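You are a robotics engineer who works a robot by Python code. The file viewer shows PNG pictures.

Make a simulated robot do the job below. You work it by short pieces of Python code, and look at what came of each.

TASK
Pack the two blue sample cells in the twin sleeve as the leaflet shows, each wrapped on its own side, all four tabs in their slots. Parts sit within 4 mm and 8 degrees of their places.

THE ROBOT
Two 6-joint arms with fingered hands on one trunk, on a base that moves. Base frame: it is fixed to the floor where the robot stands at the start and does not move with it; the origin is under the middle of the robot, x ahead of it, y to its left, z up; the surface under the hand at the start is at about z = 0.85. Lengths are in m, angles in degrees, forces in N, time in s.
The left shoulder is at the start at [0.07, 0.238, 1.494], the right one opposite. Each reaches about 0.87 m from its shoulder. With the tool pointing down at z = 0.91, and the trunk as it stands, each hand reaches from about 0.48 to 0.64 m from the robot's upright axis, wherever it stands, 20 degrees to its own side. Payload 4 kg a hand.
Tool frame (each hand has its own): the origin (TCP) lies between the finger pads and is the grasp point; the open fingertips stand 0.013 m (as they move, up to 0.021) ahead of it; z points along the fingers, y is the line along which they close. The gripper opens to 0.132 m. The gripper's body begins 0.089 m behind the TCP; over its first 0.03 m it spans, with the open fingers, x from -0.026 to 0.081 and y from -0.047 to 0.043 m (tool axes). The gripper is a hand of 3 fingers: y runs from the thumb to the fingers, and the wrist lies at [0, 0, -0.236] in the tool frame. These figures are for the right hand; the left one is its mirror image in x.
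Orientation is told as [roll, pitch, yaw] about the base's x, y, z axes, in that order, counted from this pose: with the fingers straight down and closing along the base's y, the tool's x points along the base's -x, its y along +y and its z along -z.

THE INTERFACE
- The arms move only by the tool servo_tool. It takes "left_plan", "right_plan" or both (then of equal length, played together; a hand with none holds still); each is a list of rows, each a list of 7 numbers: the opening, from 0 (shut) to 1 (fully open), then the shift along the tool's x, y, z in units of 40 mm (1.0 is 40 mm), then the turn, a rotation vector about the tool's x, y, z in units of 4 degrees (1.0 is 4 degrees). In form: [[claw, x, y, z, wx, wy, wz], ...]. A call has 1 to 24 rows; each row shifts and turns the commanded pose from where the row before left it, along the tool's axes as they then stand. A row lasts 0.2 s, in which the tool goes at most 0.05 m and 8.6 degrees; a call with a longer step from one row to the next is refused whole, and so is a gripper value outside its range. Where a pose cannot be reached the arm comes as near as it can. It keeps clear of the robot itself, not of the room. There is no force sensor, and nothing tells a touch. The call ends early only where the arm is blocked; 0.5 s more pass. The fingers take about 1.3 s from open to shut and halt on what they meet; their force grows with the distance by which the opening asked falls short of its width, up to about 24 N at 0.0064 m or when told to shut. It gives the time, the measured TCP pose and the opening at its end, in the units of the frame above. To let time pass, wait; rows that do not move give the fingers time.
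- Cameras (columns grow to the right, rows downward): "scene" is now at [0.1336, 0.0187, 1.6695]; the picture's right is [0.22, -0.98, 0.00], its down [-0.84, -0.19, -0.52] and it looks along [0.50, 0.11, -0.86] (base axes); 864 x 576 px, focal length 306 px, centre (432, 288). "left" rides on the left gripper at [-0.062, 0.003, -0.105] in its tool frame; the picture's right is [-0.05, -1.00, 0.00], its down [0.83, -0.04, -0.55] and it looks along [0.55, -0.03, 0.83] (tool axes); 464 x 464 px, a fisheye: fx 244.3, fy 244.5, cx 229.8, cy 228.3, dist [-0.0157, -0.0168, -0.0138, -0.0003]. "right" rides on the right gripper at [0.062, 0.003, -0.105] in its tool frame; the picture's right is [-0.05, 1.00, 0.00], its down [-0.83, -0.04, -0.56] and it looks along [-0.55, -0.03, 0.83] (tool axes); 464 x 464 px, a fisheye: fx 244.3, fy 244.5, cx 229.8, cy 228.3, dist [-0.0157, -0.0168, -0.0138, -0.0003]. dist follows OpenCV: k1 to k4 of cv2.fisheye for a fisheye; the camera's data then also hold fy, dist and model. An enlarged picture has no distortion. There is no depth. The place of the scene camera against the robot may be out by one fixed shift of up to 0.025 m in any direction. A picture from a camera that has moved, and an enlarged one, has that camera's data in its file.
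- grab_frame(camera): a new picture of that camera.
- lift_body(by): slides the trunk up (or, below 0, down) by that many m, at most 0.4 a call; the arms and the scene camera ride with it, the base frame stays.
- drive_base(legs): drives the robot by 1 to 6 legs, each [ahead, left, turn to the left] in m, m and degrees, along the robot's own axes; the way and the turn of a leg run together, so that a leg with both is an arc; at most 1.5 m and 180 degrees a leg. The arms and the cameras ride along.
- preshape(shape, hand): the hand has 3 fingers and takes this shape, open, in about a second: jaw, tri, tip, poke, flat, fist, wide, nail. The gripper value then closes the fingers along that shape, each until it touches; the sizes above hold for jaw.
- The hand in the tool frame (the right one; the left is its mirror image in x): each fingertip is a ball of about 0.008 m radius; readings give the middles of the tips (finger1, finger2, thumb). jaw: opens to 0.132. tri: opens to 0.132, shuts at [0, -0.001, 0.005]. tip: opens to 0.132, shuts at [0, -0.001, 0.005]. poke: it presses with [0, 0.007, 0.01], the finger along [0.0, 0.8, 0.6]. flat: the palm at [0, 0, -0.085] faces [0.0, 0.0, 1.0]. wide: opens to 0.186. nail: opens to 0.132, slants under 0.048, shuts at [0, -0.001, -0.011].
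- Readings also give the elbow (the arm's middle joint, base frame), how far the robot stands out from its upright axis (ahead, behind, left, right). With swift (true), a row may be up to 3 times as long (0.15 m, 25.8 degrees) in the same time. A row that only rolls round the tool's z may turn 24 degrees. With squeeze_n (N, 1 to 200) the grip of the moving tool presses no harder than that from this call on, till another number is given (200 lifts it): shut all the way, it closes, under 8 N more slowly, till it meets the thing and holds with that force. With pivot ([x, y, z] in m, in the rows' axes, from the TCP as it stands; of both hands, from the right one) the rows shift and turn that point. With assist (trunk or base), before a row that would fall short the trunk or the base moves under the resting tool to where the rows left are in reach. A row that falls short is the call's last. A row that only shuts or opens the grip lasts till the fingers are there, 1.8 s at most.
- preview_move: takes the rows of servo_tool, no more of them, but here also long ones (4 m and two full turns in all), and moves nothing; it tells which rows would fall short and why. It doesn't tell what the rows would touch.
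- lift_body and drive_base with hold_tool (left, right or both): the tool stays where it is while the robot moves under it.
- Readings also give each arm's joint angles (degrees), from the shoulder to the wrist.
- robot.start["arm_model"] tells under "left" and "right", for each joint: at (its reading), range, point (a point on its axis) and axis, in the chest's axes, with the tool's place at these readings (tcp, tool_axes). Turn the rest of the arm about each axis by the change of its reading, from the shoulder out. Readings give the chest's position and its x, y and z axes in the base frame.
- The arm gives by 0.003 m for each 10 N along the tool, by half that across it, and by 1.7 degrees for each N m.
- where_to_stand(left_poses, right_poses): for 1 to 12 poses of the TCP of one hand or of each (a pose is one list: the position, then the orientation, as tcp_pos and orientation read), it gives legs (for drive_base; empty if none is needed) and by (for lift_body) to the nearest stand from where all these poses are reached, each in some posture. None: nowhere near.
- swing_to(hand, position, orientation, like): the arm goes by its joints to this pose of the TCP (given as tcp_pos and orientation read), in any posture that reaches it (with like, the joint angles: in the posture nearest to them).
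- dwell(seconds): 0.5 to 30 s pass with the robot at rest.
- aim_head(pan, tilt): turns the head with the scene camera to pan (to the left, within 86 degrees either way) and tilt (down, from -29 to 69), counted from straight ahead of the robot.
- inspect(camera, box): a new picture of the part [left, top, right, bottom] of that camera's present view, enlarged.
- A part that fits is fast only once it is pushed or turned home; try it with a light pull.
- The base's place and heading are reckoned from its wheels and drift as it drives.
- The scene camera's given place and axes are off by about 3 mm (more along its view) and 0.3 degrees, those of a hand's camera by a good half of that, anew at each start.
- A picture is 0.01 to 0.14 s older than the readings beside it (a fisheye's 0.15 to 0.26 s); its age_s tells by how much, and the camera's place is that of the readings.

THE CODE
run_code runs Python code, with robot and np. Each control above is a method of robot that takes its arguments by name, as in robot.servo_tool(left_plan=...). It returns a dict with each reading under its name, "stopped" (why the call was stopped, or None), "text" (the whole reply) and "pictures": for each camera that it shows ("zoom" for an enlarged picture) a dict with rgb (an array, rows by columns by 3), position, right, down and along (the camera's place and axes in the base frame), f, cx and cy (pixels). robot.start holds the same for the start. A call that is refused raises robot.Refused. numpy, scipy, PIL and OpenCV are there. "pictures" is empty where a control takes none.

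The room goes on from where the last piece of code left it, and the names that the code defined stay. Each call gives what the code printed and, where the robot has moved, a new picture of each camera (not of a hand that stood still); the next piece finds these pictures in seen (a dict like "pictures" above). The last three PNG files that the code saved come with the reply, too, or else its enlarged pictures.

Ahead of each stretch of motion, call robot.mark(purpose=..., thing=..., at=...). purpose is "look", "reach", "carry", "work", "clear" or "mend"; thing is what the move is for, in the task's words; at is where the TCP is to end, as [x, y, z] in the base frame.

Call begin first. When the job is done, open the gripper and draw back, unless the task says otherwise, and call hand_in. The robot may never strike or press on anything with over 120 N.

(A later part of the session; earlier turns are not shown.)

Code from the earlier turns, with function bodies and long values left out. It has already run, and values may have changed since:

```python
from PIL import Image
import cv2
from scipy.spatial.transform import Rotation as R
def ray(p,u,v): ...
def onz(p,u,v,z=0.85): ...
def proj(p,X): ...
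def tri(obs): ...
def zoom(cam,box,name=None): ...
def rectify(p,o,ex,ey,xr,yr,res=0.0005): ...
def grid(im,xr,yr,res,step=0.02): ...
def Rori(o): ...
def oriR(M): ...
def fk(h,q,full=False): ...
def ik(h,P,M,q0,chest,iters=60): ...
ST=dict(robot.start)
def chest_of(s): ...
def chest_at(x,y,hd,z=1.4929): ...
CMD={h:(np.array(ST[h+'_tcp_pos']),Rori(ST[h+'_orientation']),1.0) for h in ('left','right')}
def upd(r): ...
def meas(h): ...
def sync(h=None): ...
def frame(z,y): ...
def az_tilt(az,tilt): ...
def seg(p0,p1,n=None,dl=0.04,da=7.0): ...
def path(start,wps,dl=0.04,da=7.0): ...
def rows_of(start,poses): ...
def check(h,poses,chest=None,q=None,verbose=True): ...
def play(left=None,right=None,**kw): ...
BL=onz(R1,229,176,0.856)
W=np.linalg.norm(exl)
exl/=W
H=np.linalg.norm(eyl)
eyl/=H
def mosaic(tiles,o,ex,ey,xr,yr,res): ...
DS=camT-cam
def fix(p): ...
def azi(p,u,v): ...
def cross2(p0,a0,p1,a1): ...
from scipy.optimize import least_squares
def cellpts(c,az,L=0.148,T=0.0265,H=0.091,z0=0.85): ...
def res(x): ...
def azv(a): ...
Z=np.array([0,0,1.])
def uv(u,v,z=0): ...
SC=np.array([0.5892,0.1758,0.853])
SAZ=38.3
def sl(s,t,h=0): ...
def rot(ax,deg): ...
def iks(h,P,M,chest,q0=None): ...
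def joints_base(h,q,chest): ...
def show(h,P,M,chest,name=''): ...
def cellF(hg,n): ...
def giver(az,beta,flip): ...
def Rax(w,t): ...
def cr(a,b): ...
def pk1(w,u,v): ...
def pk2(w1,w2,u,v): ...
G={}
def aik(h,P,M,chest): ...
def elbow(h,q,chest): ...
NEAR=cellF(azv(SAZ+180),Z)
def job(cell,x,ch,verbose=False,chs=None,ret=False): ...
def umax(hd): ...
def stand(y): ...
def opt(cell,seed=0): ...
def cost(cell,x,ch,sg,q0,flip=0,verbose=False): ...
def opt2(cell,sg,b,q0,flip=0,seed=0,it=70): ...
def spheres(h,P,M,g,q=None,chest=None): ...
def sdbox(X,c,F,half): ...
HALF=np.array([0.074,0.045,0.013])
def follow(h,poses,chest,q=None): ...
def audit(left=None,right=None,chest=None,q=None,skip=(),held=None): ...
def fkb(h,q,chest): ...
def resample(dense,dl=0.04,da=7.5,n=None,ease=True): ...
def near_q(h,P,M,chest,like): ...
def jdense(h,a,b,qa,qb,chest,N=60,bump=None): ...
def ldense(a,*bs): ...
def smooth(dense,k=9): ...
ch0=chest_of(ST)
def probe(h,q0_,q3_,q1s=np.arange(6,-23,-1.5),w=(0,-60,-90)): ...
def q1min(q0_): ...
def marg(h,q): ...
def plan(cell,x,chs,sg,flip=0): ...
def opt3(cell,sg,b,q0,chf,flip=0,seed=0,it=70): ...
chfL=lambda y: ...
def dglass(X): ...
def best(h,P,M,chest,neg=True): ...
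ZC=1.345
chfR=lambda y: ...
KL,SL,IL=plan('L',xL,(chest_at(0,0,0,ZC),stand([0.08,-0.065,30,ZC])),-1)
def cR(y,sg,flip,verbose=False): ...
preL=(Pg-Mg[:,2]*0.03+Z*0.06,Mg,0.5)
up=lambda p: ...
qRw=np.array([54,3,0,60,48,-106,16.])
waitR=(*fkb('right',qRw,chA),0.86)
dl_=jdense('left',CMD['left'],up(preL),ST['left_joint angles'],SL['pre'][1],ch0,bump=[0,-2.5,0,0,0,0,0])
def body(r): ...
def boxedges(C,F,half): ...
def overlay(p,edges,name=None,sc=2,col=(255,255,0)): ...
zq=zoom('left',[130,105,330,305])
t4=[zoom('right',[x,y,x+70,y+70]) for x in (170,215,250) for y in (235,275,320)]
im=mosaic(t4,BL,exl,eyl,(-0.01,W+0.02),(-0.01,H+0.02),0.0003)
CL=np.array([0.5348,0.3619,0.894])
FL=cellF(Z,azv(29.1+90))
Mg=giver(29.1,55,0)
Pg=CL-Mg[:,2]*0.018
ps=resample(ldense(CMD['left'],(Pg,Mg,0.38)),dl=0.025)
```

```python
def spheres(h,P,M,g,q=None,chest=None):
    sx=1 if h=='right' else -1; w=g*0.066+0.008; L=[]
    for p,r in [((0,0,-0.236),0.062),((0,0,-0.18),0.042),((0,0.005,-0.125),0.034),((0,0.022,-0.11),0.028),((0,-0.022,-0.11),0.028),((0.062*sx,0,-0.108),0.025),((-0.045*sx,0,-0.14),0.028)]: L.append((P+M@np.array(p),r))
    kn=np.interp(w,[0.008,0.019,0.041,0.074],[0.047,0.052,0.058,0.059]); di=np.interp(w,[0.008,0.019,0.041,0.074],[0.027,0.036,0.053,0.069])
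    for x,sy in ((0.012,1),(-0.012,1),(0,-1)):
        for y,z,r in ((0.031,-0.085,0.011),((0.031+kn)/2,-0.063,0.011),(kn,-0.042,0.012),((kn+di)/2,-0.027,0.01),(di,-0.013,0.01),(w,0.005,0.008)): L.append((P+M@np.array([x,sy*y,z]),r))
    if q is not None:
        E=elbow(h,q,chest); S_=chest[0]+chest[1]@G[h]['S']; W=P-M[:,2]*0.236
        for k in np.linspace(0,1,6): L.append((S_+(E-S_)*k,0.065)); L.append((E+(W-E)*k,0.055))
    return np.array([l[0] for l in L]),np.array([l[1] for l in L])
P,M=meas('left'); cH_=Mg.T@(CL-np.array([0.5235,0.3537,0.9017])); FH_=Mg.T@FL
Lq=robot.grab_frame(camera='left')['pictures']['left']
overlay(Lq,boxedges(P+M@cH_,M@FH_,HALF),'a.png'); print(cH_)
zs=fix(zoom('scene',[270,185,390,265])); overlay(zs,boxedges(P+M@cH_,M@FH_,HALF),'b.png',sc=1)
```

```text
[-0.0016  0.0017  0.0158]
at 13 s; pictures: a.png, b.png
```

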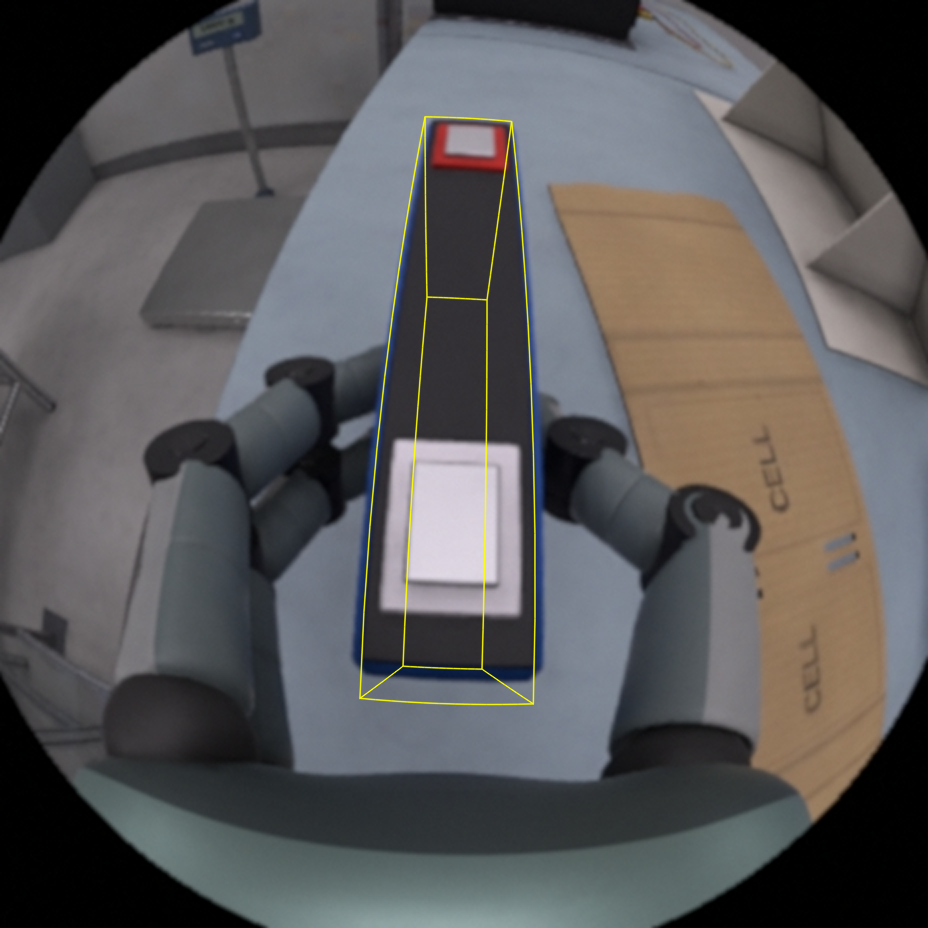

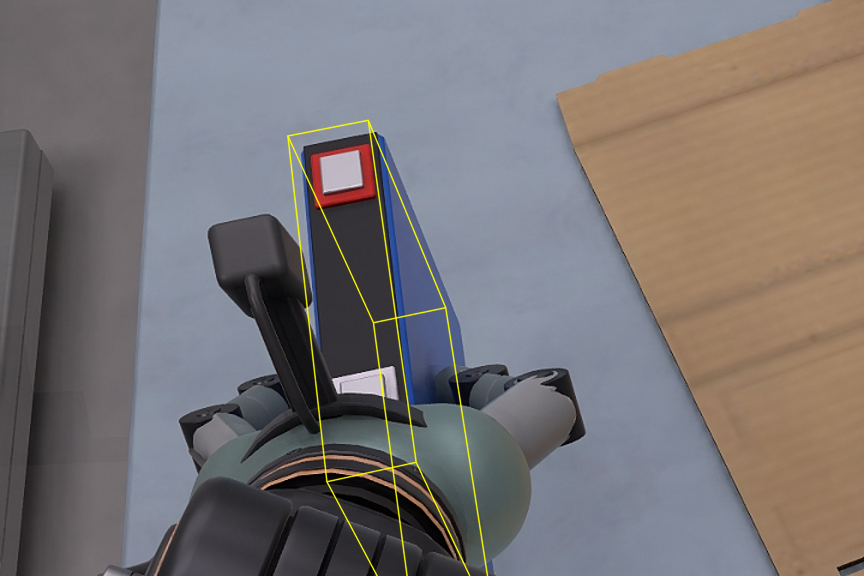

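```python
def fitbox(obs,C,F,half=HALF,wp=0.05,wr=0.004):
    def f(x):
        F2=R.from_rotvec(x[3:]).as_matrix()@F; out=[]
        for p,px,k in obs:
            X=C+x[:3]+F2@(np.array(k)*half); out+=list(np.cross(X-np.array(p['position']),ray(p,*px)))
        return np.r_[out,x[:3]*wp,x[3:]*wr]
    s=least_squares(f,np.zeros(6)); r_=f(s.x)[:-6].reshape(-1,3)
    print('fit shift mm',(s.x[:3]*1000).round(1),'turn',np.degrees(s.x[3:]).round(1),'res',(np.linalg.norm(r_,axis=1)*1000).round(1))
    return C+s.x[:3],R.from_rotvec(s.x[3:]).as_matrix()@F
print(FL[:,0],azv(29.1))
h2=lambda u,v:((u+0.5)/2-0.5,(v+0.5)/2-0.5)
Cn,Fn=fitbox([(Lq,h2(424,119),(-1,1,1)),(Lq,h2(514,123),(-1,1,-1)),(Lq,h2(353,672),(1,1,1)),(Lq,h2(545,678),(1,1,-1))],P+M@cH_,M@FH_,np.array([0.074,0.045,0.0133]),wp=0.3,wr=0.01)
cH=M.T@(Cn-P); FH=M.T@Fn; print(cH,FH)
ch=chest_of(ST); C2,F2=IL['C2'],IL['F2']
M2=F2@FH.T; P2=C2-M2@cH
print(best('left',P2,M2,ch))
dl_=jdense('left',CMD['left'],(P2,M2,0.0),ST['left_joint angles'],SL['give'][1],ch,bump=[3,0,0,6,0,0,0])
_,Pt,Mt=KL['take']; preT=(Pt-Mt[:,2]*0.085,Mt,0.88); print(best('right',preT[0],Mt,ch))
dr_=jdense('right',CMD['right'],waitR,ST['right_joint angles'],qRw,ch)+ldense(waitR,preT)[1:]
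dr_=smooth(dr_)
n=max(len(resample(dl_,da=7.5)),len(resample(dr_,da=7.5))); pl_=resample(dl_,n=n); pr_=resample(dr_,n=n)
audit(pl_,pr_,skip=('cellL',),held=('left',cH,FH))
print(np.array([p[0] for p in pl_])[::3])
print(robot.preview_move(left_plan=rows_of(CMD['left'],pl_[1::2]),right_plan=rows_of(CMD['right'],pr_[1::2]))['text'])
```

```text
[-0.8738 -0.4863  0.    ] [0.8738 0.4863 0.    ]
fit shift mm [1.7 0.3 1.1] turn [-1.8  2.7 -0.1] res [0.6 0.7 0.2 0.2]
[-0.0035  0.0011  0.0165] [[ 0.5269 -0.8499  0.0035]
 [ 0.0017  0.0052  1.    ]
 [-0.8499 -0.5269  0.0042]]
(np.float64(17.43578937524999), array([ 25.3984,  -5.4226,   0.    ,  93.4594,  44.1774, -73.8779,
       -61.9156]))
(np.float64(8.371015154263816), array([  64.1629,   -1.7813,    0.    ,   47.8844,   47.979 , -106.629 ,
         16.6747]))
  held {'table': np.float64(0.048), 'glass': np.float64(0.138), 'leaf': np.float64(0.059), 'leafback': np.float64(0.091), 'leafbase': np.float64(0.136), 'cellR': np.float64(0.092)}
left 24 rows; unreachable 0 margin 17.4 maxstep 9.0 end q [ 25.  -5.   0.  93.  44. -74. -62.]
  clear {'table': 0.089, 'glass': 0.037, 'leaf': 0.097, 'leafback': 0.15, 'leafbase': 0.218, 'cellR': 0.15}
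right 24 rows; unreachable 0 margin 8.2 maxstep 8.0 end q [  64.   -2.    0.   48.   48. -107.   17.]
  clear {'table': 0.101, 'glass': 0.528, 'leaf': 0.172, 'leafback': 0.204, 'leafbase': 0.262, 'cellR': 0.086}
  arm-arm 0.069 at row 23
  held-other 0.066
[[0.5291 0.3482 0.958 ]
 [0.5688 0.3074 0.984 ]
 [0.6007 0.2653 1.0113]
 [0.6246 0.2228 1.0355]
 [0.6413 0.18   1.0547]
 [0.6516 0.1371 1.0693]
 [0.6561 0.0946 1.0813]
 [0.6556 0.0534 1.0939]]
every row is in reach
left fingertips at the last pose, as now bent (base frame): [[0.647, 0.016, 1.112], [0.667, 0.027, 1.118], [0.655, 0.04, 1.082]]
right fingertips at the last pose, as now bent (base frame): [[0.738, -0.035, 1.165], [0.739, -0.052, 1.148], [0.59, -0.051, 1.161]]
at 13 s; pictures: scene
```

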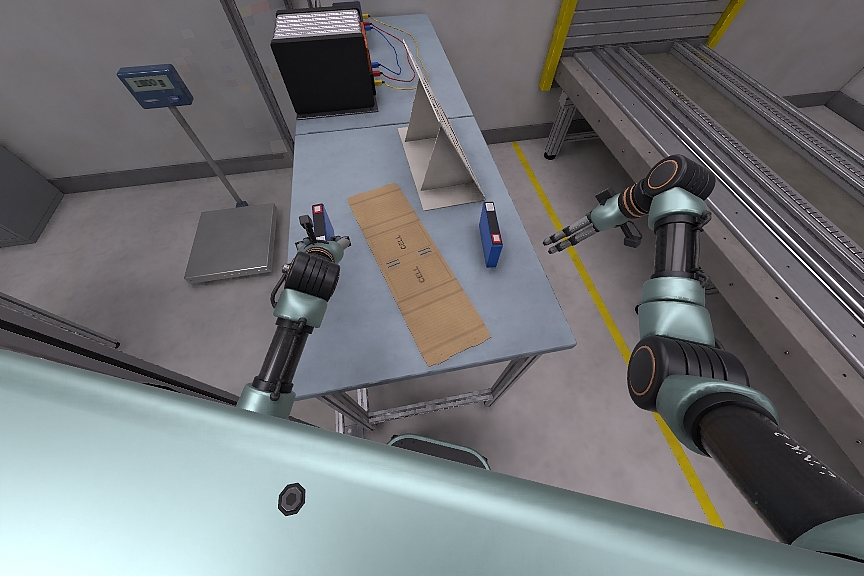

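```python
robot.mark(purpose='carry',thing='left blue sample cell',at=list(map(float,P2)))
r=play(left=pl_,right=pr_)
print(ST['left_fingertips'],ST['left_joint angles'],ST['right_joint angles'])
P,M=meas('left')
Rq=robot.grab_frame(camera='right')['pictures']['right']; overlay(Rq,boxedges(P+M@cH,M@FH,HALF),'a.png')
```

```text
left at [0.6536 0.0328 1.0994] err mm [-0.2 -0.9 -2.2] deg [ 0.  -0.3 -0.4] grip 0.0238 t 19.0
right at [ 0.6649 -0.0505  1.1636] err mm [ 0.7 -0.   1.5] deg [-0.3 -0.2  0.1] grip 0.1147 t 19.0
[[-0.0122, 0.0169, 0.0045], [0.0114, 0.0172, 0.0053], [-0.0006, -0.0209, 0.0037]] [24.6, -5.5, 0.0, 94.8, 44.3, -74.3, -62.2] [63.2, -1.9, 0.0, 50.6, 47.9, -107.6, 17.6]
at 19 s; pictures: scene, right, left, a.png
```

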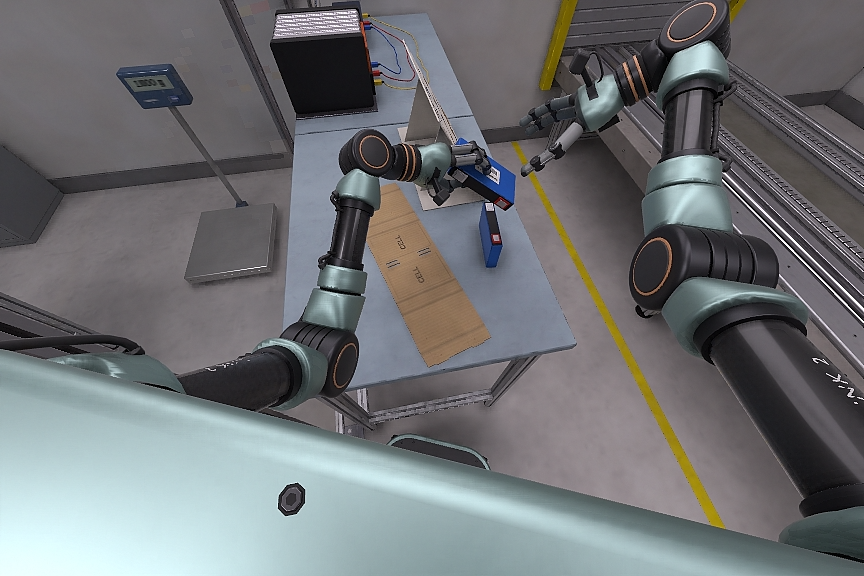

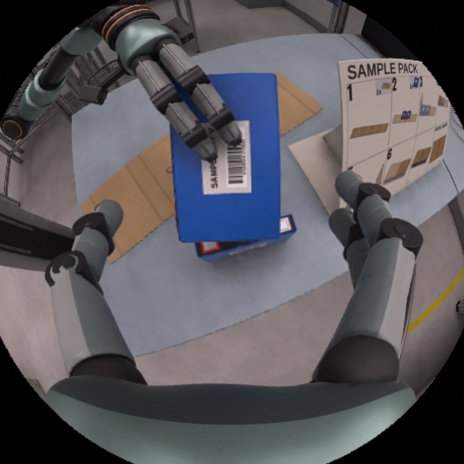

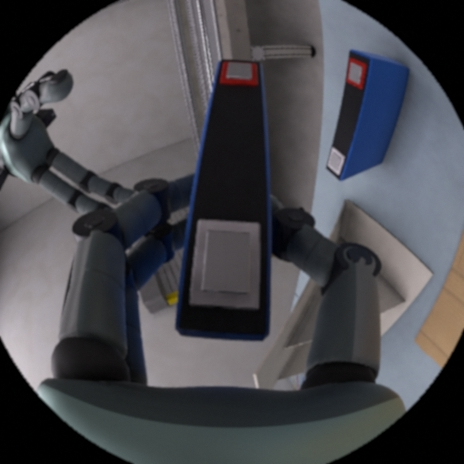

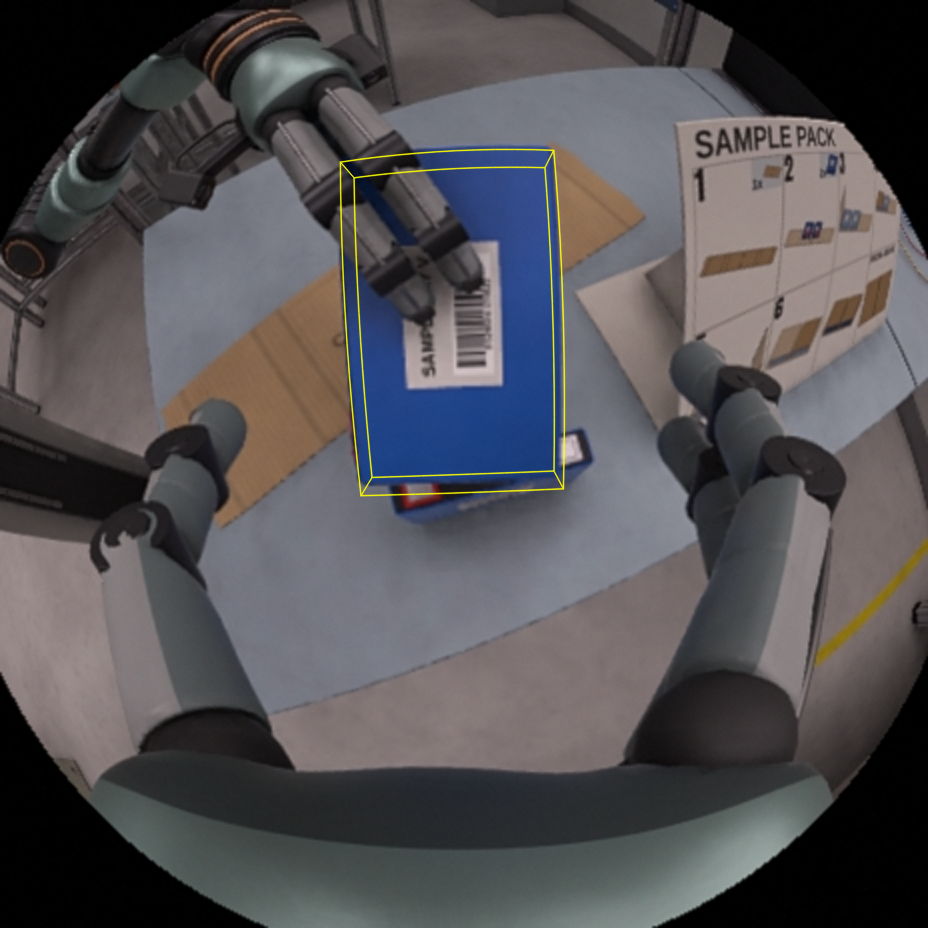

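```python
t5=[zoom('right',[385,95,430,140]),zoom('right',[400,60,445,105])]
im=np.hstack([cv2.resize(t['rgb'],None,fx=1.6,fy=1.6,interpolation=cv2.INTER_CUBIC) for t in t5]); Image.fromarray(im).save('a.png')
zc=zoom('right',[130,60,330,260]); Image.fromarray(cv2.resize(zc['rgb'],None,fx=2,fy=2,interpolation=cv2.INTER_CUBIC)).save('b.png')
zs=fix(zoom('scene',[430,125,550,215],'c.png'))
```

```text
at 19 s; pictures: a.png, b.png, c.png
```

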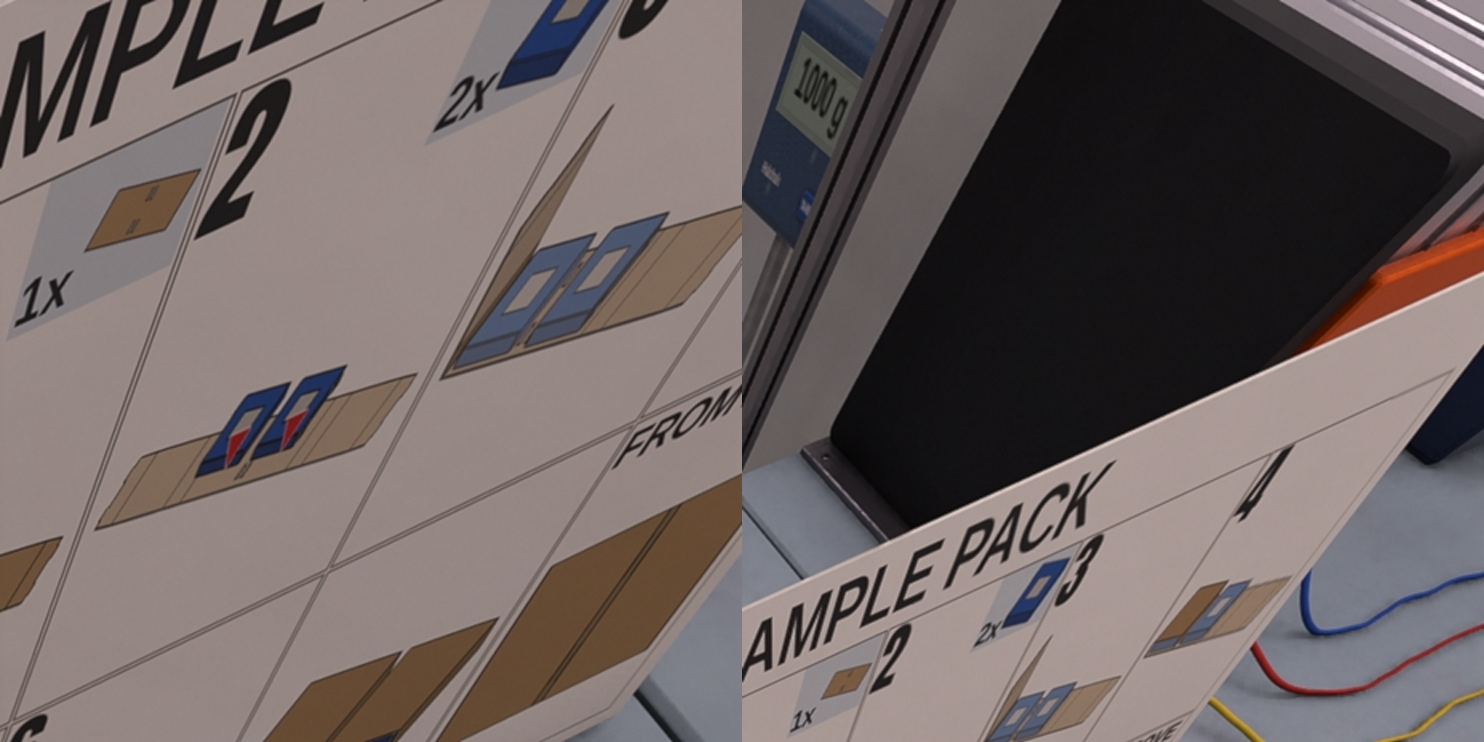

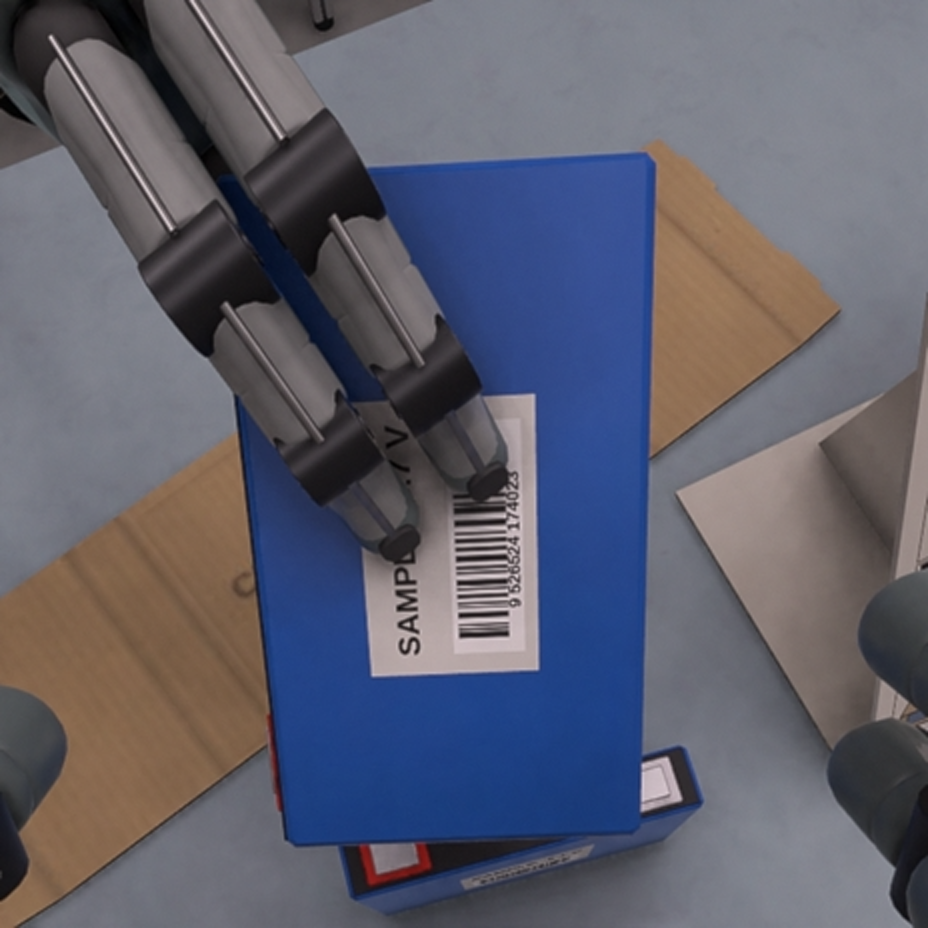

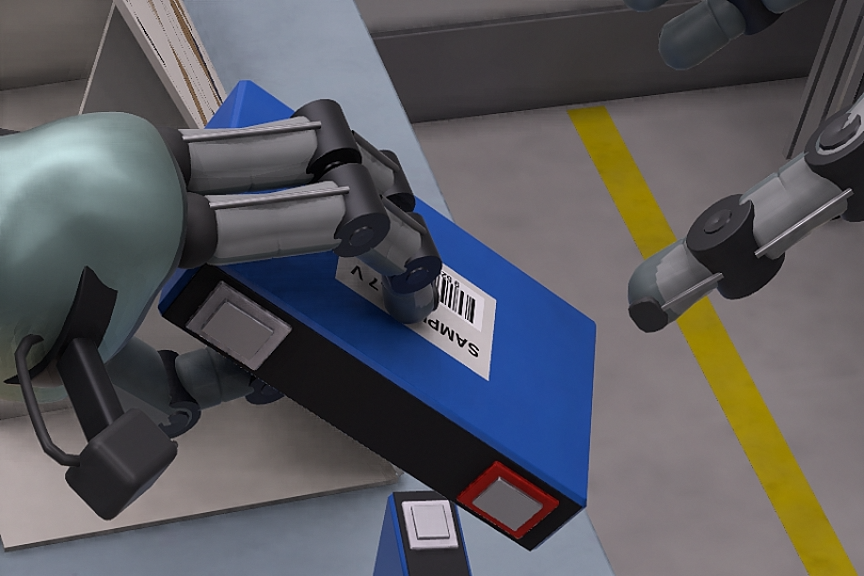

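```python
P,M=meas('left'); HC=np.array([0.0735,0.045,0.0128])
Lq=robot.grab_frame(camera='left')['pictures']['left']
obs=[(zc,h2(652,155),(1,-1,1)),(zc,h2(638,832),(-1,-1,1)),(zc,h2(288,843),(-1,1,1)),
     (Lq,(221,60),(-1,1,1)),(Lq,(260,60),(-1,1,-1)),(Lq,(175,334),(1,1,1)),(Lq,(270,337),(1,1,-1))]
Cn,Fn=fitbox(obs,P+M@cH,M@FH,HC,wp=0.2,wr=0.01)
Mt=Fn@IL['Mc']; Pt=Cn+Fn[:,2]*0.002-Fn[:,0]*0.001-Mt[:,2]*0.005
print(Pt,KL['take'][1],best('right',Pt,Mt,chest_of(ST)))
ps=resample(ldense(CMD['right'],(Pt,Mt,0.82)),dl=0.022)
audit(None,ps,skip=('cellL',))
print(robot.preview_move(right_plan=rows_of(CMD['right'],ps+[(Pt,Mt,0.66)]))['text'])
```

```text
fit shift mm [-0.9  2.8 -0.8] turn [1.7 2.3 1.5] res [0.3 0.6 2.3 1.  1.2 0.8 1.7]
[0.6593 0.0157 1.0967] [0.6604 0.0107 1.1033] (np.float64(13.895808637646512), array([ 61.4405,  -7.8841,   0.    ,  39.8512,  44.8081, -97.771 ,
        12.8005]))
right 6 rows; unreachable 0 margin 8.6 maxstep 3.0 end q [ 61.  -8.   0.  40.  45. -98.  13.]
  clear {'table': 0.224, 'glass': 0.484, 'leaf': 0.098, 'leafback': 0.149, 'leafbase': 0.243, 'cellR': 0.134}
  arm-arm 0.03 at row 5
every row is in reach
right fingertips at the last pose, as now bent (base frame): [[0.724, 0.031, 1.098], [0.724, 0.015, 1.08], [0.592, 0.014, 1.098]]
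at 19 s; pictures: scene
```

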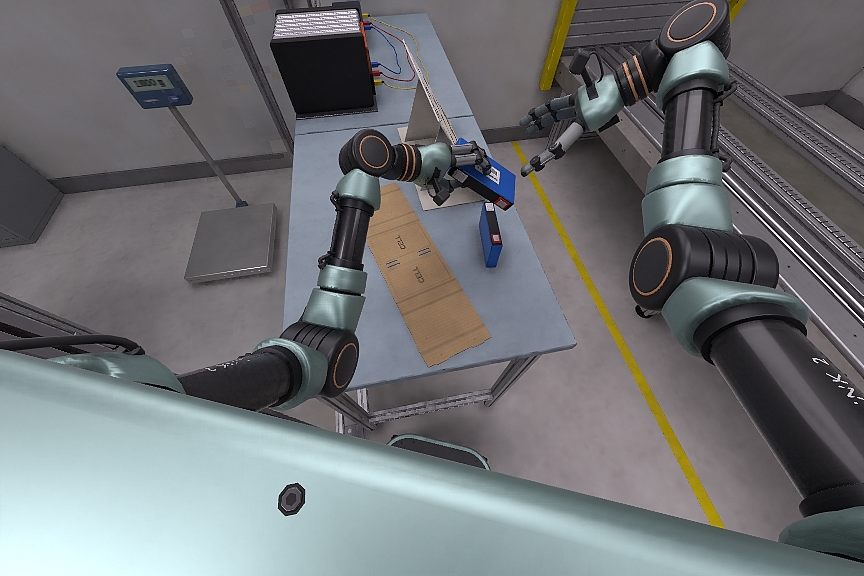

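```python
robot.mark(purpose='reach',thing='left blue sample cell, from the left hand',at=list(map(float,Pt)))
r=play(right=ps)
zs=fix(zoom('scene',[440,125,560,215],'a.png'))
Lq=robot.grab_frame(camera='left')['pictures']['left']; Image.fromarray(cv2.resize(Lq['rgb'],None,fx=2,fy=2,interpolation=cv2.INTER_CUBIC)).save('b.png')
P,M=meas('right'); print([((P+M@np.array(t)-Cn)@Fn*1000).round(1) for t in ST['right_fingertips']])
```

```text
right at [0.6617 0.0162 1.0974] err mm [2.4 0.5 0.7] deg [-0.   0.3  0.2] grip 0.1076 t 21.2
[array([ 11.4, -64.5,   4.6]), array([-11.8, -65.6,  -3.1]), array([-0.9, 60.7,  3.7])]
at 21 s; pictures: scene, right, a.png, b.png
```

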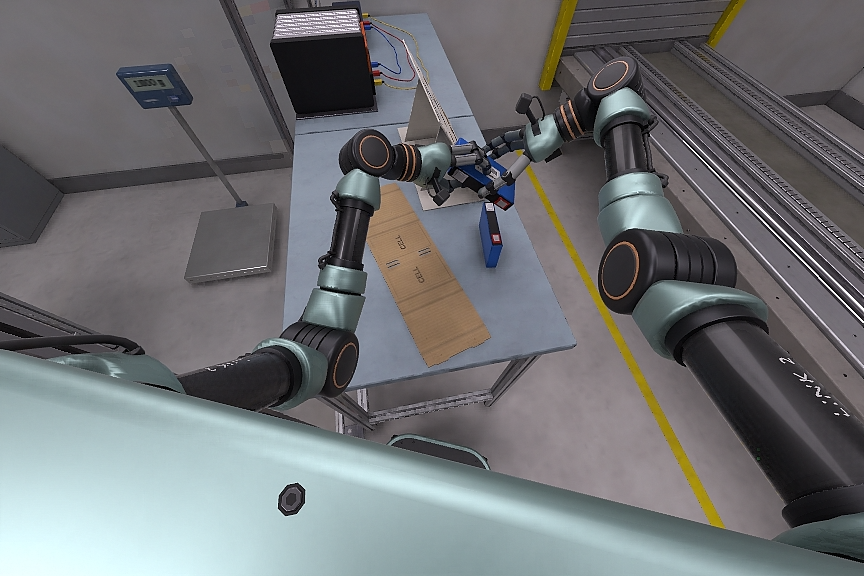

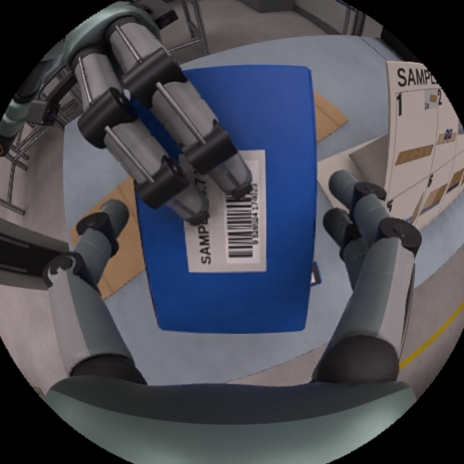

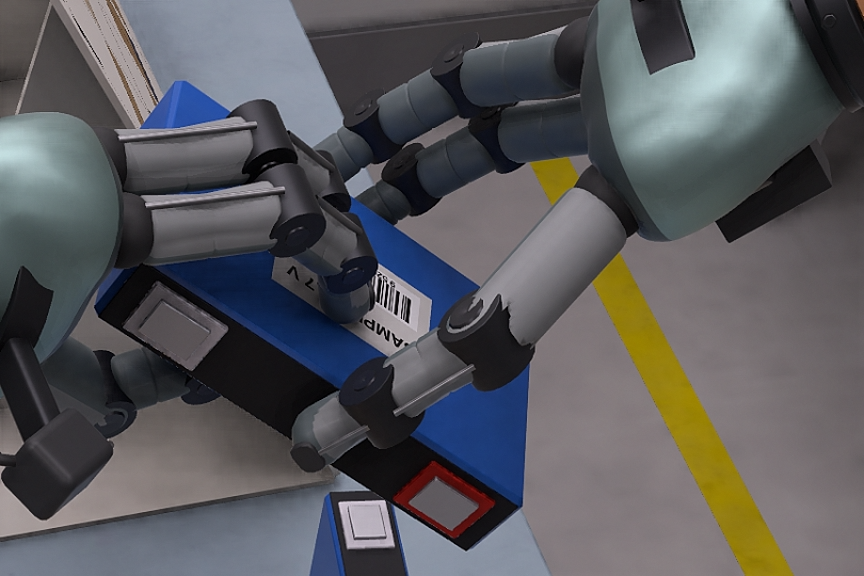

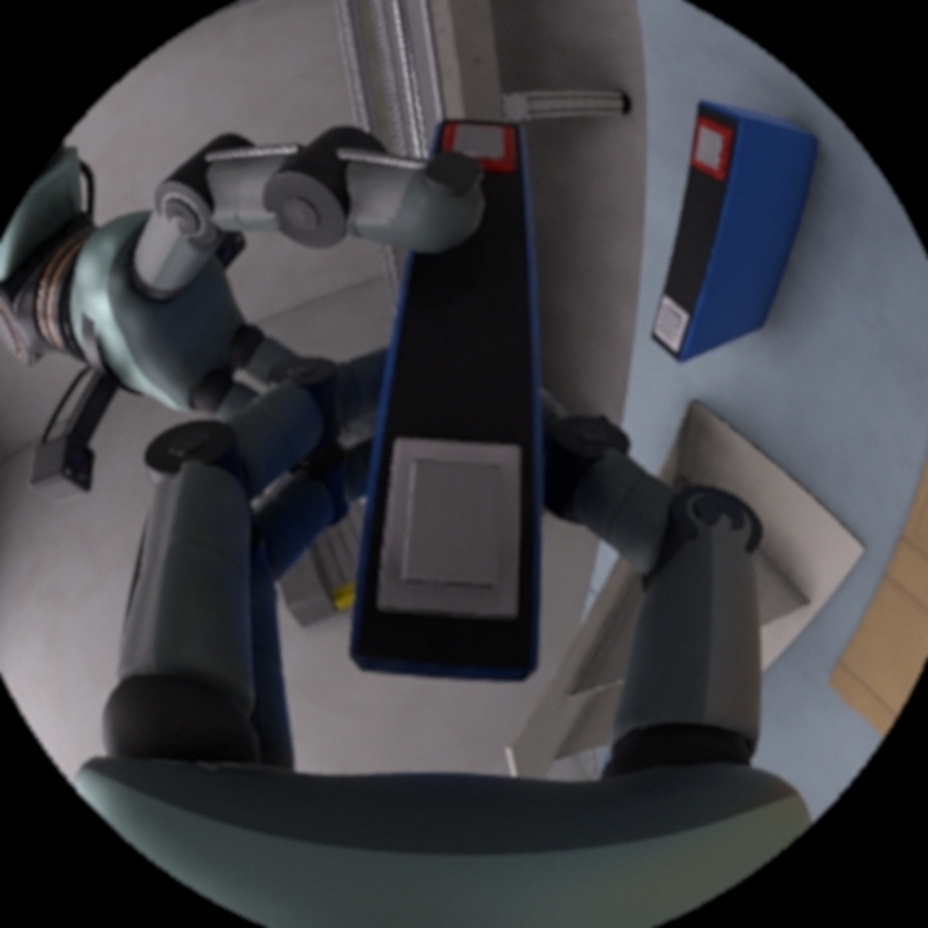

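```python
Pt2=Pt-Fn[:,2]*0.002+Fn[:,1]*0.0015
r=play(right=[(Pt2,Mt,0.76)])
r=play(right=[(Pt2,Mt,0.0)])
print(ST['right_fingertips'],ST['left_fingertips'])
if 0.082<ST['right_grip_width']<0.095:
    P2c,M2c,_=CMD['left']; back=(P2c-M2c[:,2]*0.11,M2c,0.42)
    robot.mark(purpose='clear',thing='left blue sample cell',at=list(map(float,back[0])))
    r=play(left=[(P2c,M2c,0.36)])
    print(ST['right_fingertips'],ST['right_grip_width'])
```

```text
right at [0.6602 0.0164 1.0972] err mm [ 2.5 -0.2  2.2] deg [-0.   0.3  0.2] grip 0.1012 t 21.9
right at [0.6604 0.0164 1.0972] err mm [ 2.7 -0.2  2.2] deg [-0.   0.3  0.2] grip 0.0843 t 23.2
[[0.0122, 0.0512, 0.0048], [-0.0125, 0.0516, 0.0056], [-0.0004, -0.0519, 0.0039]] [[-0.0122, 0.0169, 0.0045], [0.0114, 0.0172, 0.0053], [-0.0006, -0.0209, 0.0037]]
left at [0.6536 0.0329 1.1007] err mm [-0.2 -0.8 -0.9] deg [-0.2 -0.3 -0.4] grip 0.0492 t 24.4
[[0.0122, 0.0512, 0.0048], [-0.0125, 0.0516, 0.0056], [-0.0004, -0.0519, 0.0039]] 0.0836
at 24 s; pictures: scene, right, left
```

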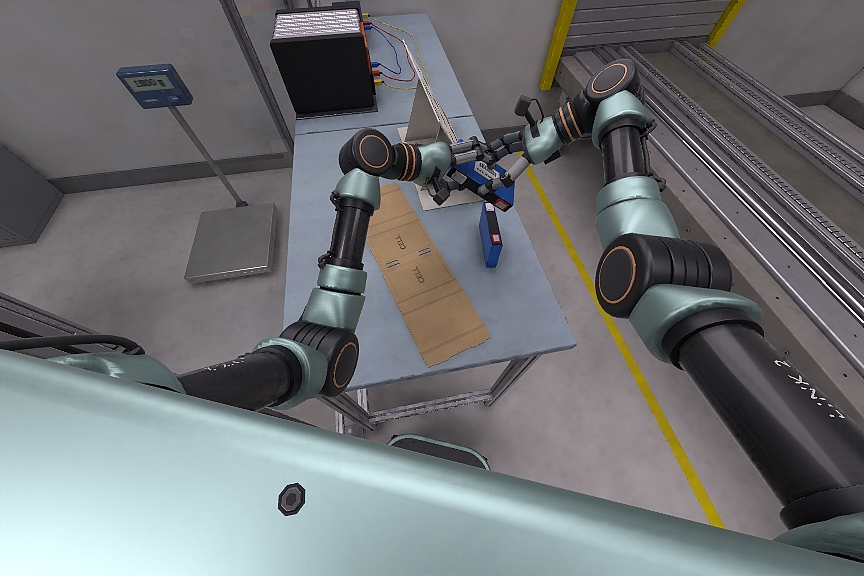

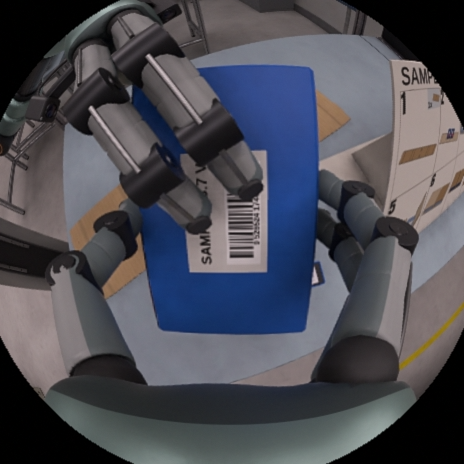

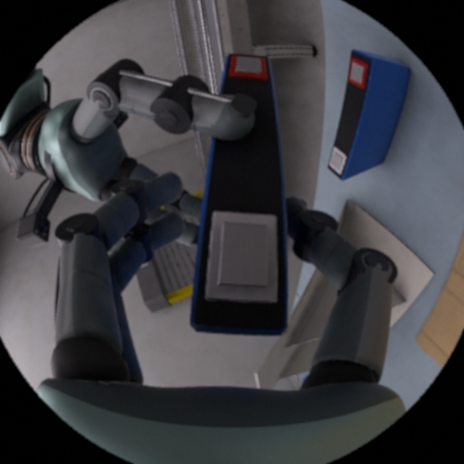

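```python
P,M=meas('right'); Pr_=np.array([0.6604,0.0164,1.0972])
cHR=M.T@(Cn-Pr_); FHR=M.T@Fn; print(cHR,FHR)
ch=chest_of(ST); zc_=ch[0][2]
xR=np.array([59,0.64,-0.113,1.0,155,-64.7,-24,5.3])
S1=(-0.035,-0.072,26.5); chB=chest_at(*S1,zc_); chC=chest_at(0.052,-0.048,11.2,zc_)
KR,SR,IR=plan('R',xR,(chB,chC),-1,0)
print({k:round(v[0],1) for k,v in SR.items()})
Mp=NEAR@FHR.T; Pp=sl(-0.0595,0,0.013)-Mp@cHR
print(best('right',Pp,Mp,chB),best('right',Pp+Z*0.05,Mp,chB))
qLw=np.array([8,-6,0,112,35,-62,-45.]); qRc=best('right',Pp+Z*0.09,Mp,chB)[1]; print(qRc)
wl=(*fkb('left',qLw,ch),0.6); wr=(*fkb('right',qRc,ch),0.0); print(wl[0],wr[0])
for f in np.linspace(0,1,4):
    c=chest_at(S1[0]*f,S1[1]*f,S1[2]*f,zc_); print('--',f)
    audit([(*fkb('left',qLw,c),0.6)],[(*fkb('right',qRc,c),0.66)],c,{'left':qLw,'right':qRc},skip=('cellL','leafbase','leafback'),held=('right',cHR,FHR))
```

```text
[-0.0005 -0.001   0.0071] [[ 0.9517  0.0021  0.3069]
 [ 0.0038 -1.     -0.0048]
 [ 0.3069  0.0057 -0.9517]]
{'pre': np.float64(16.6), 'pick': np.float64(23.1), 'lift': np.float64(22.2), 'give': np.float64(12.3), 'back': np.float64(29.5), 'tpre': np.float64(23.1), 'take': np.float64(10.7), 'above': np.float64(15.6), 'place': np.float64(12.2)}
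(np.float64(13.191670379853264), array([ 46.2233,  -9.59  ,   0.    ,  38.8452,  11.1544, -87.517 ,
        -5.5558])) (np.float64(17.660707961079865), array([ 44.8896, -10.2981,   0.    ,  50.2254,  10.5867, -97.3393,
        -3.3213]))
[  45.5704  -10.7918    0.       56.2159   10.5669 -103.814    -1.6832]
[0.6147 0.0816 1.0869] [ 0.614  -0.0703  0.9602]
-- 0.0
left 1 rows; unreachable 0 margin 9.6 maxstep 0 end q [  8.  -6.   0. 112.  35. -62. -45.]
  clear {'table': 0.143, 'glass': 0.074, 'leaf': 0.146, 'cellR': 0.148}
  held {'table': np.float64(0.092), 'glass': np.float64(0.491), 'leaf': np.float64(0.173), 'cellR': np.float64(0.002)}
right 1 rows; unreachable 0 margin 11.2 maxstep 0 end q [  46.  -11.    0.   56.   11. -104.   -2.]
  clear {'table': 0.097, 'glass': 0.496, 'leaf': 0.17, 'cellR': 0.016}
  arm-arm 0.078 at row 0
  held-other 0.106
-- 0.3333333333333333
left 1 rows; unreachable 0 margin 9.6 maxstep 0 end q [  8.  -6.   0. 112.  35. -62. -45.]
  clear {'table': 0.165, 'glass': 0.093, 'leaf': 0.161, 'cellR': 0.209}
  held {'table': np.float64(0.092), 'glass': np.float64(0.426), 'leaf': np.float64(0.165), 'cellR': np.float64(0.002)}
right 1 rows; unreachable 0 margin 11.2 maxstep 0 end q [  46.  -11.    0.   56.   11. -104.   -2.]
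  clear {'table': 0.097, 'glass': 0.458, 'leaf': 0.141, 'cellR': 0.019}
  arm-arm 0.078 at row 0
  held-other 0.106
-- 0.6666666666666666
left 1 rows; unreachable 0 margin 9.6 maxstep 0 end q [  8.  -6.   0. 112.  35. -62. -45.]
  clear {'table': 0.182, 'glass': 0.075, 'leaf': 0.218, 'cellR': 0.276}
  held {'table': np.float64(0.092), 'glass': np.float64(0.351), 'leaf': np.float64(0.155), 'cellR': np.float64(0.024)}
right 1 rows; unreachable 0 margin 11.2 maxstep 0 end q [  46.  -11.    0.   56.   11. -104.   -2.]
  clear {'table': 0.097, 'glass': 0.384, 'leaf': 0.141, 'cellR': 0.093}
  arm-arm 0.078 at row 0
  held-other 0.106
-- 1.0
left 1 rows; unreachable 0 margin 9.6 maxstep 0 end q [  8.  -6.   0. 112.  35. -62. -45.]
  clear {'table': 0.182, 'glass': 0.025, 'leaf': 0.291, 'cellR': 0.347}
  held {'table': np.float64(0.092), 'glass': np.float64(0.271), 'leaf': np.float64(0.182), 'cellR': np.float64(0.093)}
right 1 rows; unreachable 0 margin 11.2 maxstep 0 end q [  46.  -11.    0.   56.   11. -104.   -2.]
  clear {'table': 0.097, 'glass': 0.308, 'leaf': 0.141, 'cellR': 0.145}
  arm-arm 0.078 at row 0
  held-other 0.106
at 24 s; pictures: none, as the robot has not moved
```

```python
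qLw=np.array([-8,-6,0,118,22,-55,-50.]); wl=(*fkb('left',qLw,ch),0.6); print(wl[0])
qRn=near_q('right',*meas('right'),ch,ST['right_joint angles'])
dl_=smooth(ldense(CMD['left'],(back[0],back[1],0.42))+jdense('left',(back[0],back[1],0.42),wl,SL['back'][1],qLw,ch)[1:],5)
pl_=resample(dl_,dl=0.035)
audit(pl_,[CMD['right']],skip=('cellL','leafbase','leafback'),held=('right',cHR,FHR))
for f in np.linspace(0,1,5):
    c=chest_at(S1[0]*f,S1[1]*f,S1[2]*f,zc_); print('--',f)
    audit([(*fkb('left',qLw,c),0.6)],[(*fkb('right',qRn,c),0.66)],c,{'left':qLw,'right':qRn},skip=('cellL','leafbase','leafback','table'),held=('right',cHR,FHR))
print(robot.preview_move(left_plan=rows_of(CMD['left'],pl_))['text'])
```

```text
[0.5543 0.1341 0.9917]
left 9 rows; unreachable 0 margin 9.6 maxstep 8.0 end q [ -8.  -6.   0. 118.  22. -55. -50.]
  clear {'table': 0.093, 'glass': 0.011, 'leaf': 0.14, 'cellR': 0.148}
  held {'table': np.float64(0.192), 'glass': np.float64(0.431), 'leaf': np.float64(0.086), 'cellR': np.float64(0.102)}
right 9 rows; unreachable 0 margin 14.6 maxstep 0.0 end q [ 61.  -8.   0.  41.  45. -98.  13.]
  clear {'table': 0.225, 'glass': 0.498, 'leaf': 0.132, 'cellR': 0.137}
  arm-arm 0.014 at row 0
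  held-other 0.004
-- 0.0
left 1 rows; unreachable 0 margin 9.6 maxstep 0 end q [ -8.  -6.   0. 118.  22. -55. -50.]
  clear {'glass': 0.075, 'leaf': 0.2, 'cellR': 0.153}
  held {'glass': np.float64(0.43), 'leaf': np.float64(0.086), 'cellR': np.float64(0.106)}
right 1 rows; unreachable 0 margin 13.2 maxstep 0 end q [ 62.  -8.   0.  39.  45. -98.  12.]
  clear {'glass': 0.485, 'leaf': 0.105, 'cellR': 0.138}
  arm-arm 0.096 at row 0
  held-other 0.08
-- 0.25
left 1 rows; unreachable 0 margin 9.6 maxstep 0 end q [ -8.  -6.   0. 118.  22. -55. -50.]
  clear {'glass': 0.092, 'leaf': 0.228, 'cellR': 0.197}
  held {'glass': np.float64(0.373), 'leaf': np.float64(0.088), 'cellR': np.float64(0.111)}
right 1 rows; unreachable 0 margin 13.2 maxstep 0 end q [ 62.  -8.   0.  39.  45. -98.  12.]
  clear {'glass': 0.432, 'leaf': 0.078, 'cellR': 0.158}
  arm-arm 0.096 at row 0
  held-other 0.08
-- 0.5
left 1 rows; unreachable 0 margin 9.6 maxstep 0 end q [ -8.  -6.   0. 118.  22. -55. -50.]
  clear {'glass': 0.08, 'leaf': 0.268, 'cellR': 0.246}
  held {'glass': np.float64(0.315), 'leaf': np.float64(0.106), 'cellR': np.float64(0.142)}
right 1 rows; unreachable 0 margin 13.2 maxstep 0 end q [ 62.  -8.   0.  39.  45. -98.  12.]
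  clear {'glass': 0.376, 'leaf': 0.077, 'cellR': 0.193}
  arm-arm 0.096 at row 0
  held-other 0.08
-- 0.75
left 1 rows; unreachable 0 margin 9.6 maxstep 0 end q [ -8.  -6.   0. 118.  22. -55. -50.]
  clear {'glass': 0.055, 'leaf': 0.317, 'cellR': 0.297}
  held {'glass': np.float64(0.255), 'leaf': np.float64(0.131), 'cellR': np.float64(0.184)}
right 1 rows; unreachable 0 margin 13.2 maxstep 0 end q [ 62.  -8.   0.  39.  45. -98.  12.]
  clear {'glass': 0.311, 'leaf': 0.107, 'cellR': 0.206}
  arm-arm 0.096 at row 0
  held-other 0.08
-- 1.0
left 1 rows; unreachable 0 margin 9.6 maxstep 0 end q [ -8.  -6.   0. 118.  22. -55. -50.]
  clear {'glass': 0.026, 'leaf': 0.37, 'cellR': 0.349}
  held {'glass': np.float64(0.189), 'leaf': np.float64(0.178), 'cellR': np.float64(0.231)}
right 1 rows; unreachable 0 margin 13.2 maxstep 0 end q [ 62.  -8.   0.  39.  45. -98.  12.]
  clear {'glass': 0.242, 'leaf': 0.134, 'cellR': 0.234}
  arm-arm 0.096 at row 0
  held-other 0.08
every row is in reach
left fingertips at the last pose, as now bent (base frame): [[0.561, 0.108, 1.011], [0.574, 0.127, 1.018], [0.548, 0.149, 0.961]]
at 24 s; pictures: scene
```

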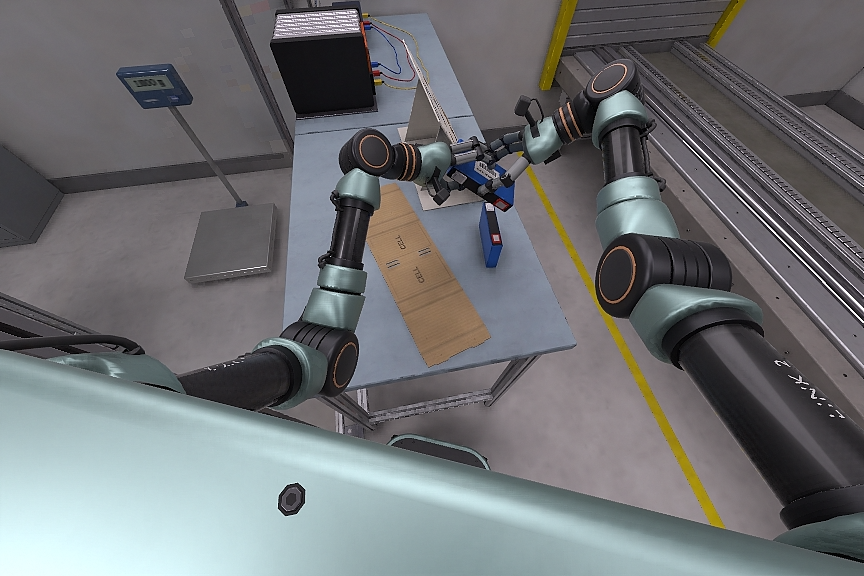

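```python
def drive_to(x,y,hd,**kw):
    x0,y0,h0=ST['robot x, y, heading']; th=np.radians(hd-h0)
    d=rot(Z,-h0)[:2,:2]@np.array([x-x0,y-y0])
    if abs(th)>1e-3: d=np.linalg.solve(np.array([[np.sin(th),np.cos(th)-1],[1-np.cos(th),np.sin(th)]])/th,d)
    body(robot.drive_base(legs=[[float(d[0]),float(d[1]),float(np.degrees(th))]],**kw))
back=(P2c-M2c[:,2]*0.095,M2c,0.42)
dl_=smooth(ldense(CMD['left'],back)+jdense('left',back,wl,SL['back'][1],qLw,ch)[1:],5)
pl_=resample(dl_,dl=0.03)
robot.mark(purpose='clear',thing='left blue sample cell',at=list(map(float,wl[0])))
r=play(left=pl_)
if not r['stopped']:
    robot.mark(purpose='carry',thing='left blue sample cell',at=list(map(float,Pp)))
    drive_to(-0.033,-0.076,26.3)
print(ST['right_grip_width'],ST['right_fingertips'])
```

```text
left at [0.5571 0.1334 0.9894] err mm [ 2.8 -0.7 -2.3] deg [-0.  -0.2 -0. ] grip 0.0786 t 26.9
[-0.0329, -0.0743, 26.8] [-0.026, -0.0709, 1.3483] [0.4065, 0.2969, 0.9904] [0.5482, 0.2378, 1.0944]
0.0831 [[0.0121, 0.0499, 0.0047], [-0.0125, 0.0516, 0.0056], [-0.0004, -0.0519, 0.0039]]
at 29 s; pictures: scene, right, left
```

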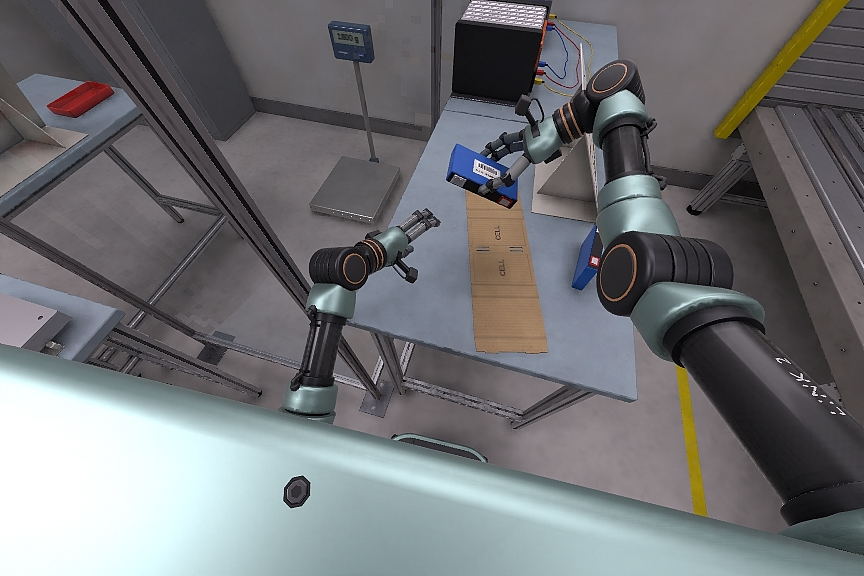

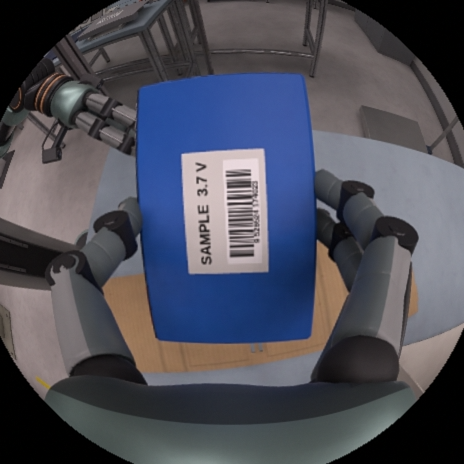

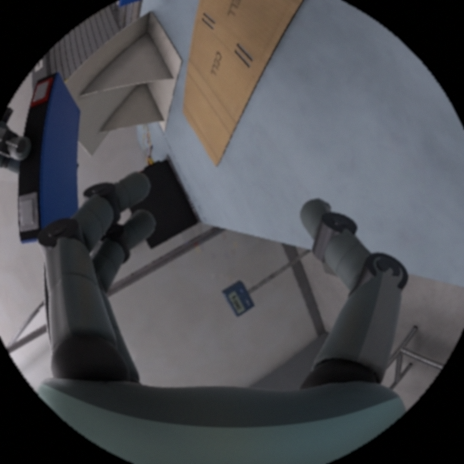

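```python
P,M=meas('right'); Rq=robot.grab_frame(camera='right')['pictures']['right']; Lq=robot.grab_frame(camera='left')['pictures']['left']
Image.fromarray(cv2.resize(Rq['rgb'],None,fx=2,fy=2,interpolation=cv2.INTER_CUBIC)).save('a.png')
DSr=rot(Z,0)@(DS+np.array([-0.0041,0.0001,0.0037]))
def fix(p):
    q=dict(p); q['position']=np.array(p['position'])+rot(Z,ST['robot x, y, heading'][2])@DSr; return q
zs=fix(zoom('scene',[425,130,545,220])); overlay(zs,boxedges(P+M@cHR,M@FHR,HC),'b.png',sc=1)
TS=[fix(zoom('scene',[430,y,574,y+96])) for y in (185,265)]
TL_=[zoom('left',[x,y,x+90,y+90]) for x,y in [(175,0),(215,0),(170,70)]]
xr=(-0.32,0.32);yr=(-0.10,0.10); ex=azv(SAZ); ey=azv(SAZ+90)
ims=[grid(mosaic(T,SC,ex,ey,xr,yr,0.0005),xr,yr,0.0005) for T in (TS,TL_)]
Image.fromarray(np.vstack(ims)).save('c.png')
```

```text
at 29 s; pictures: a.png, b.png, c.png
```

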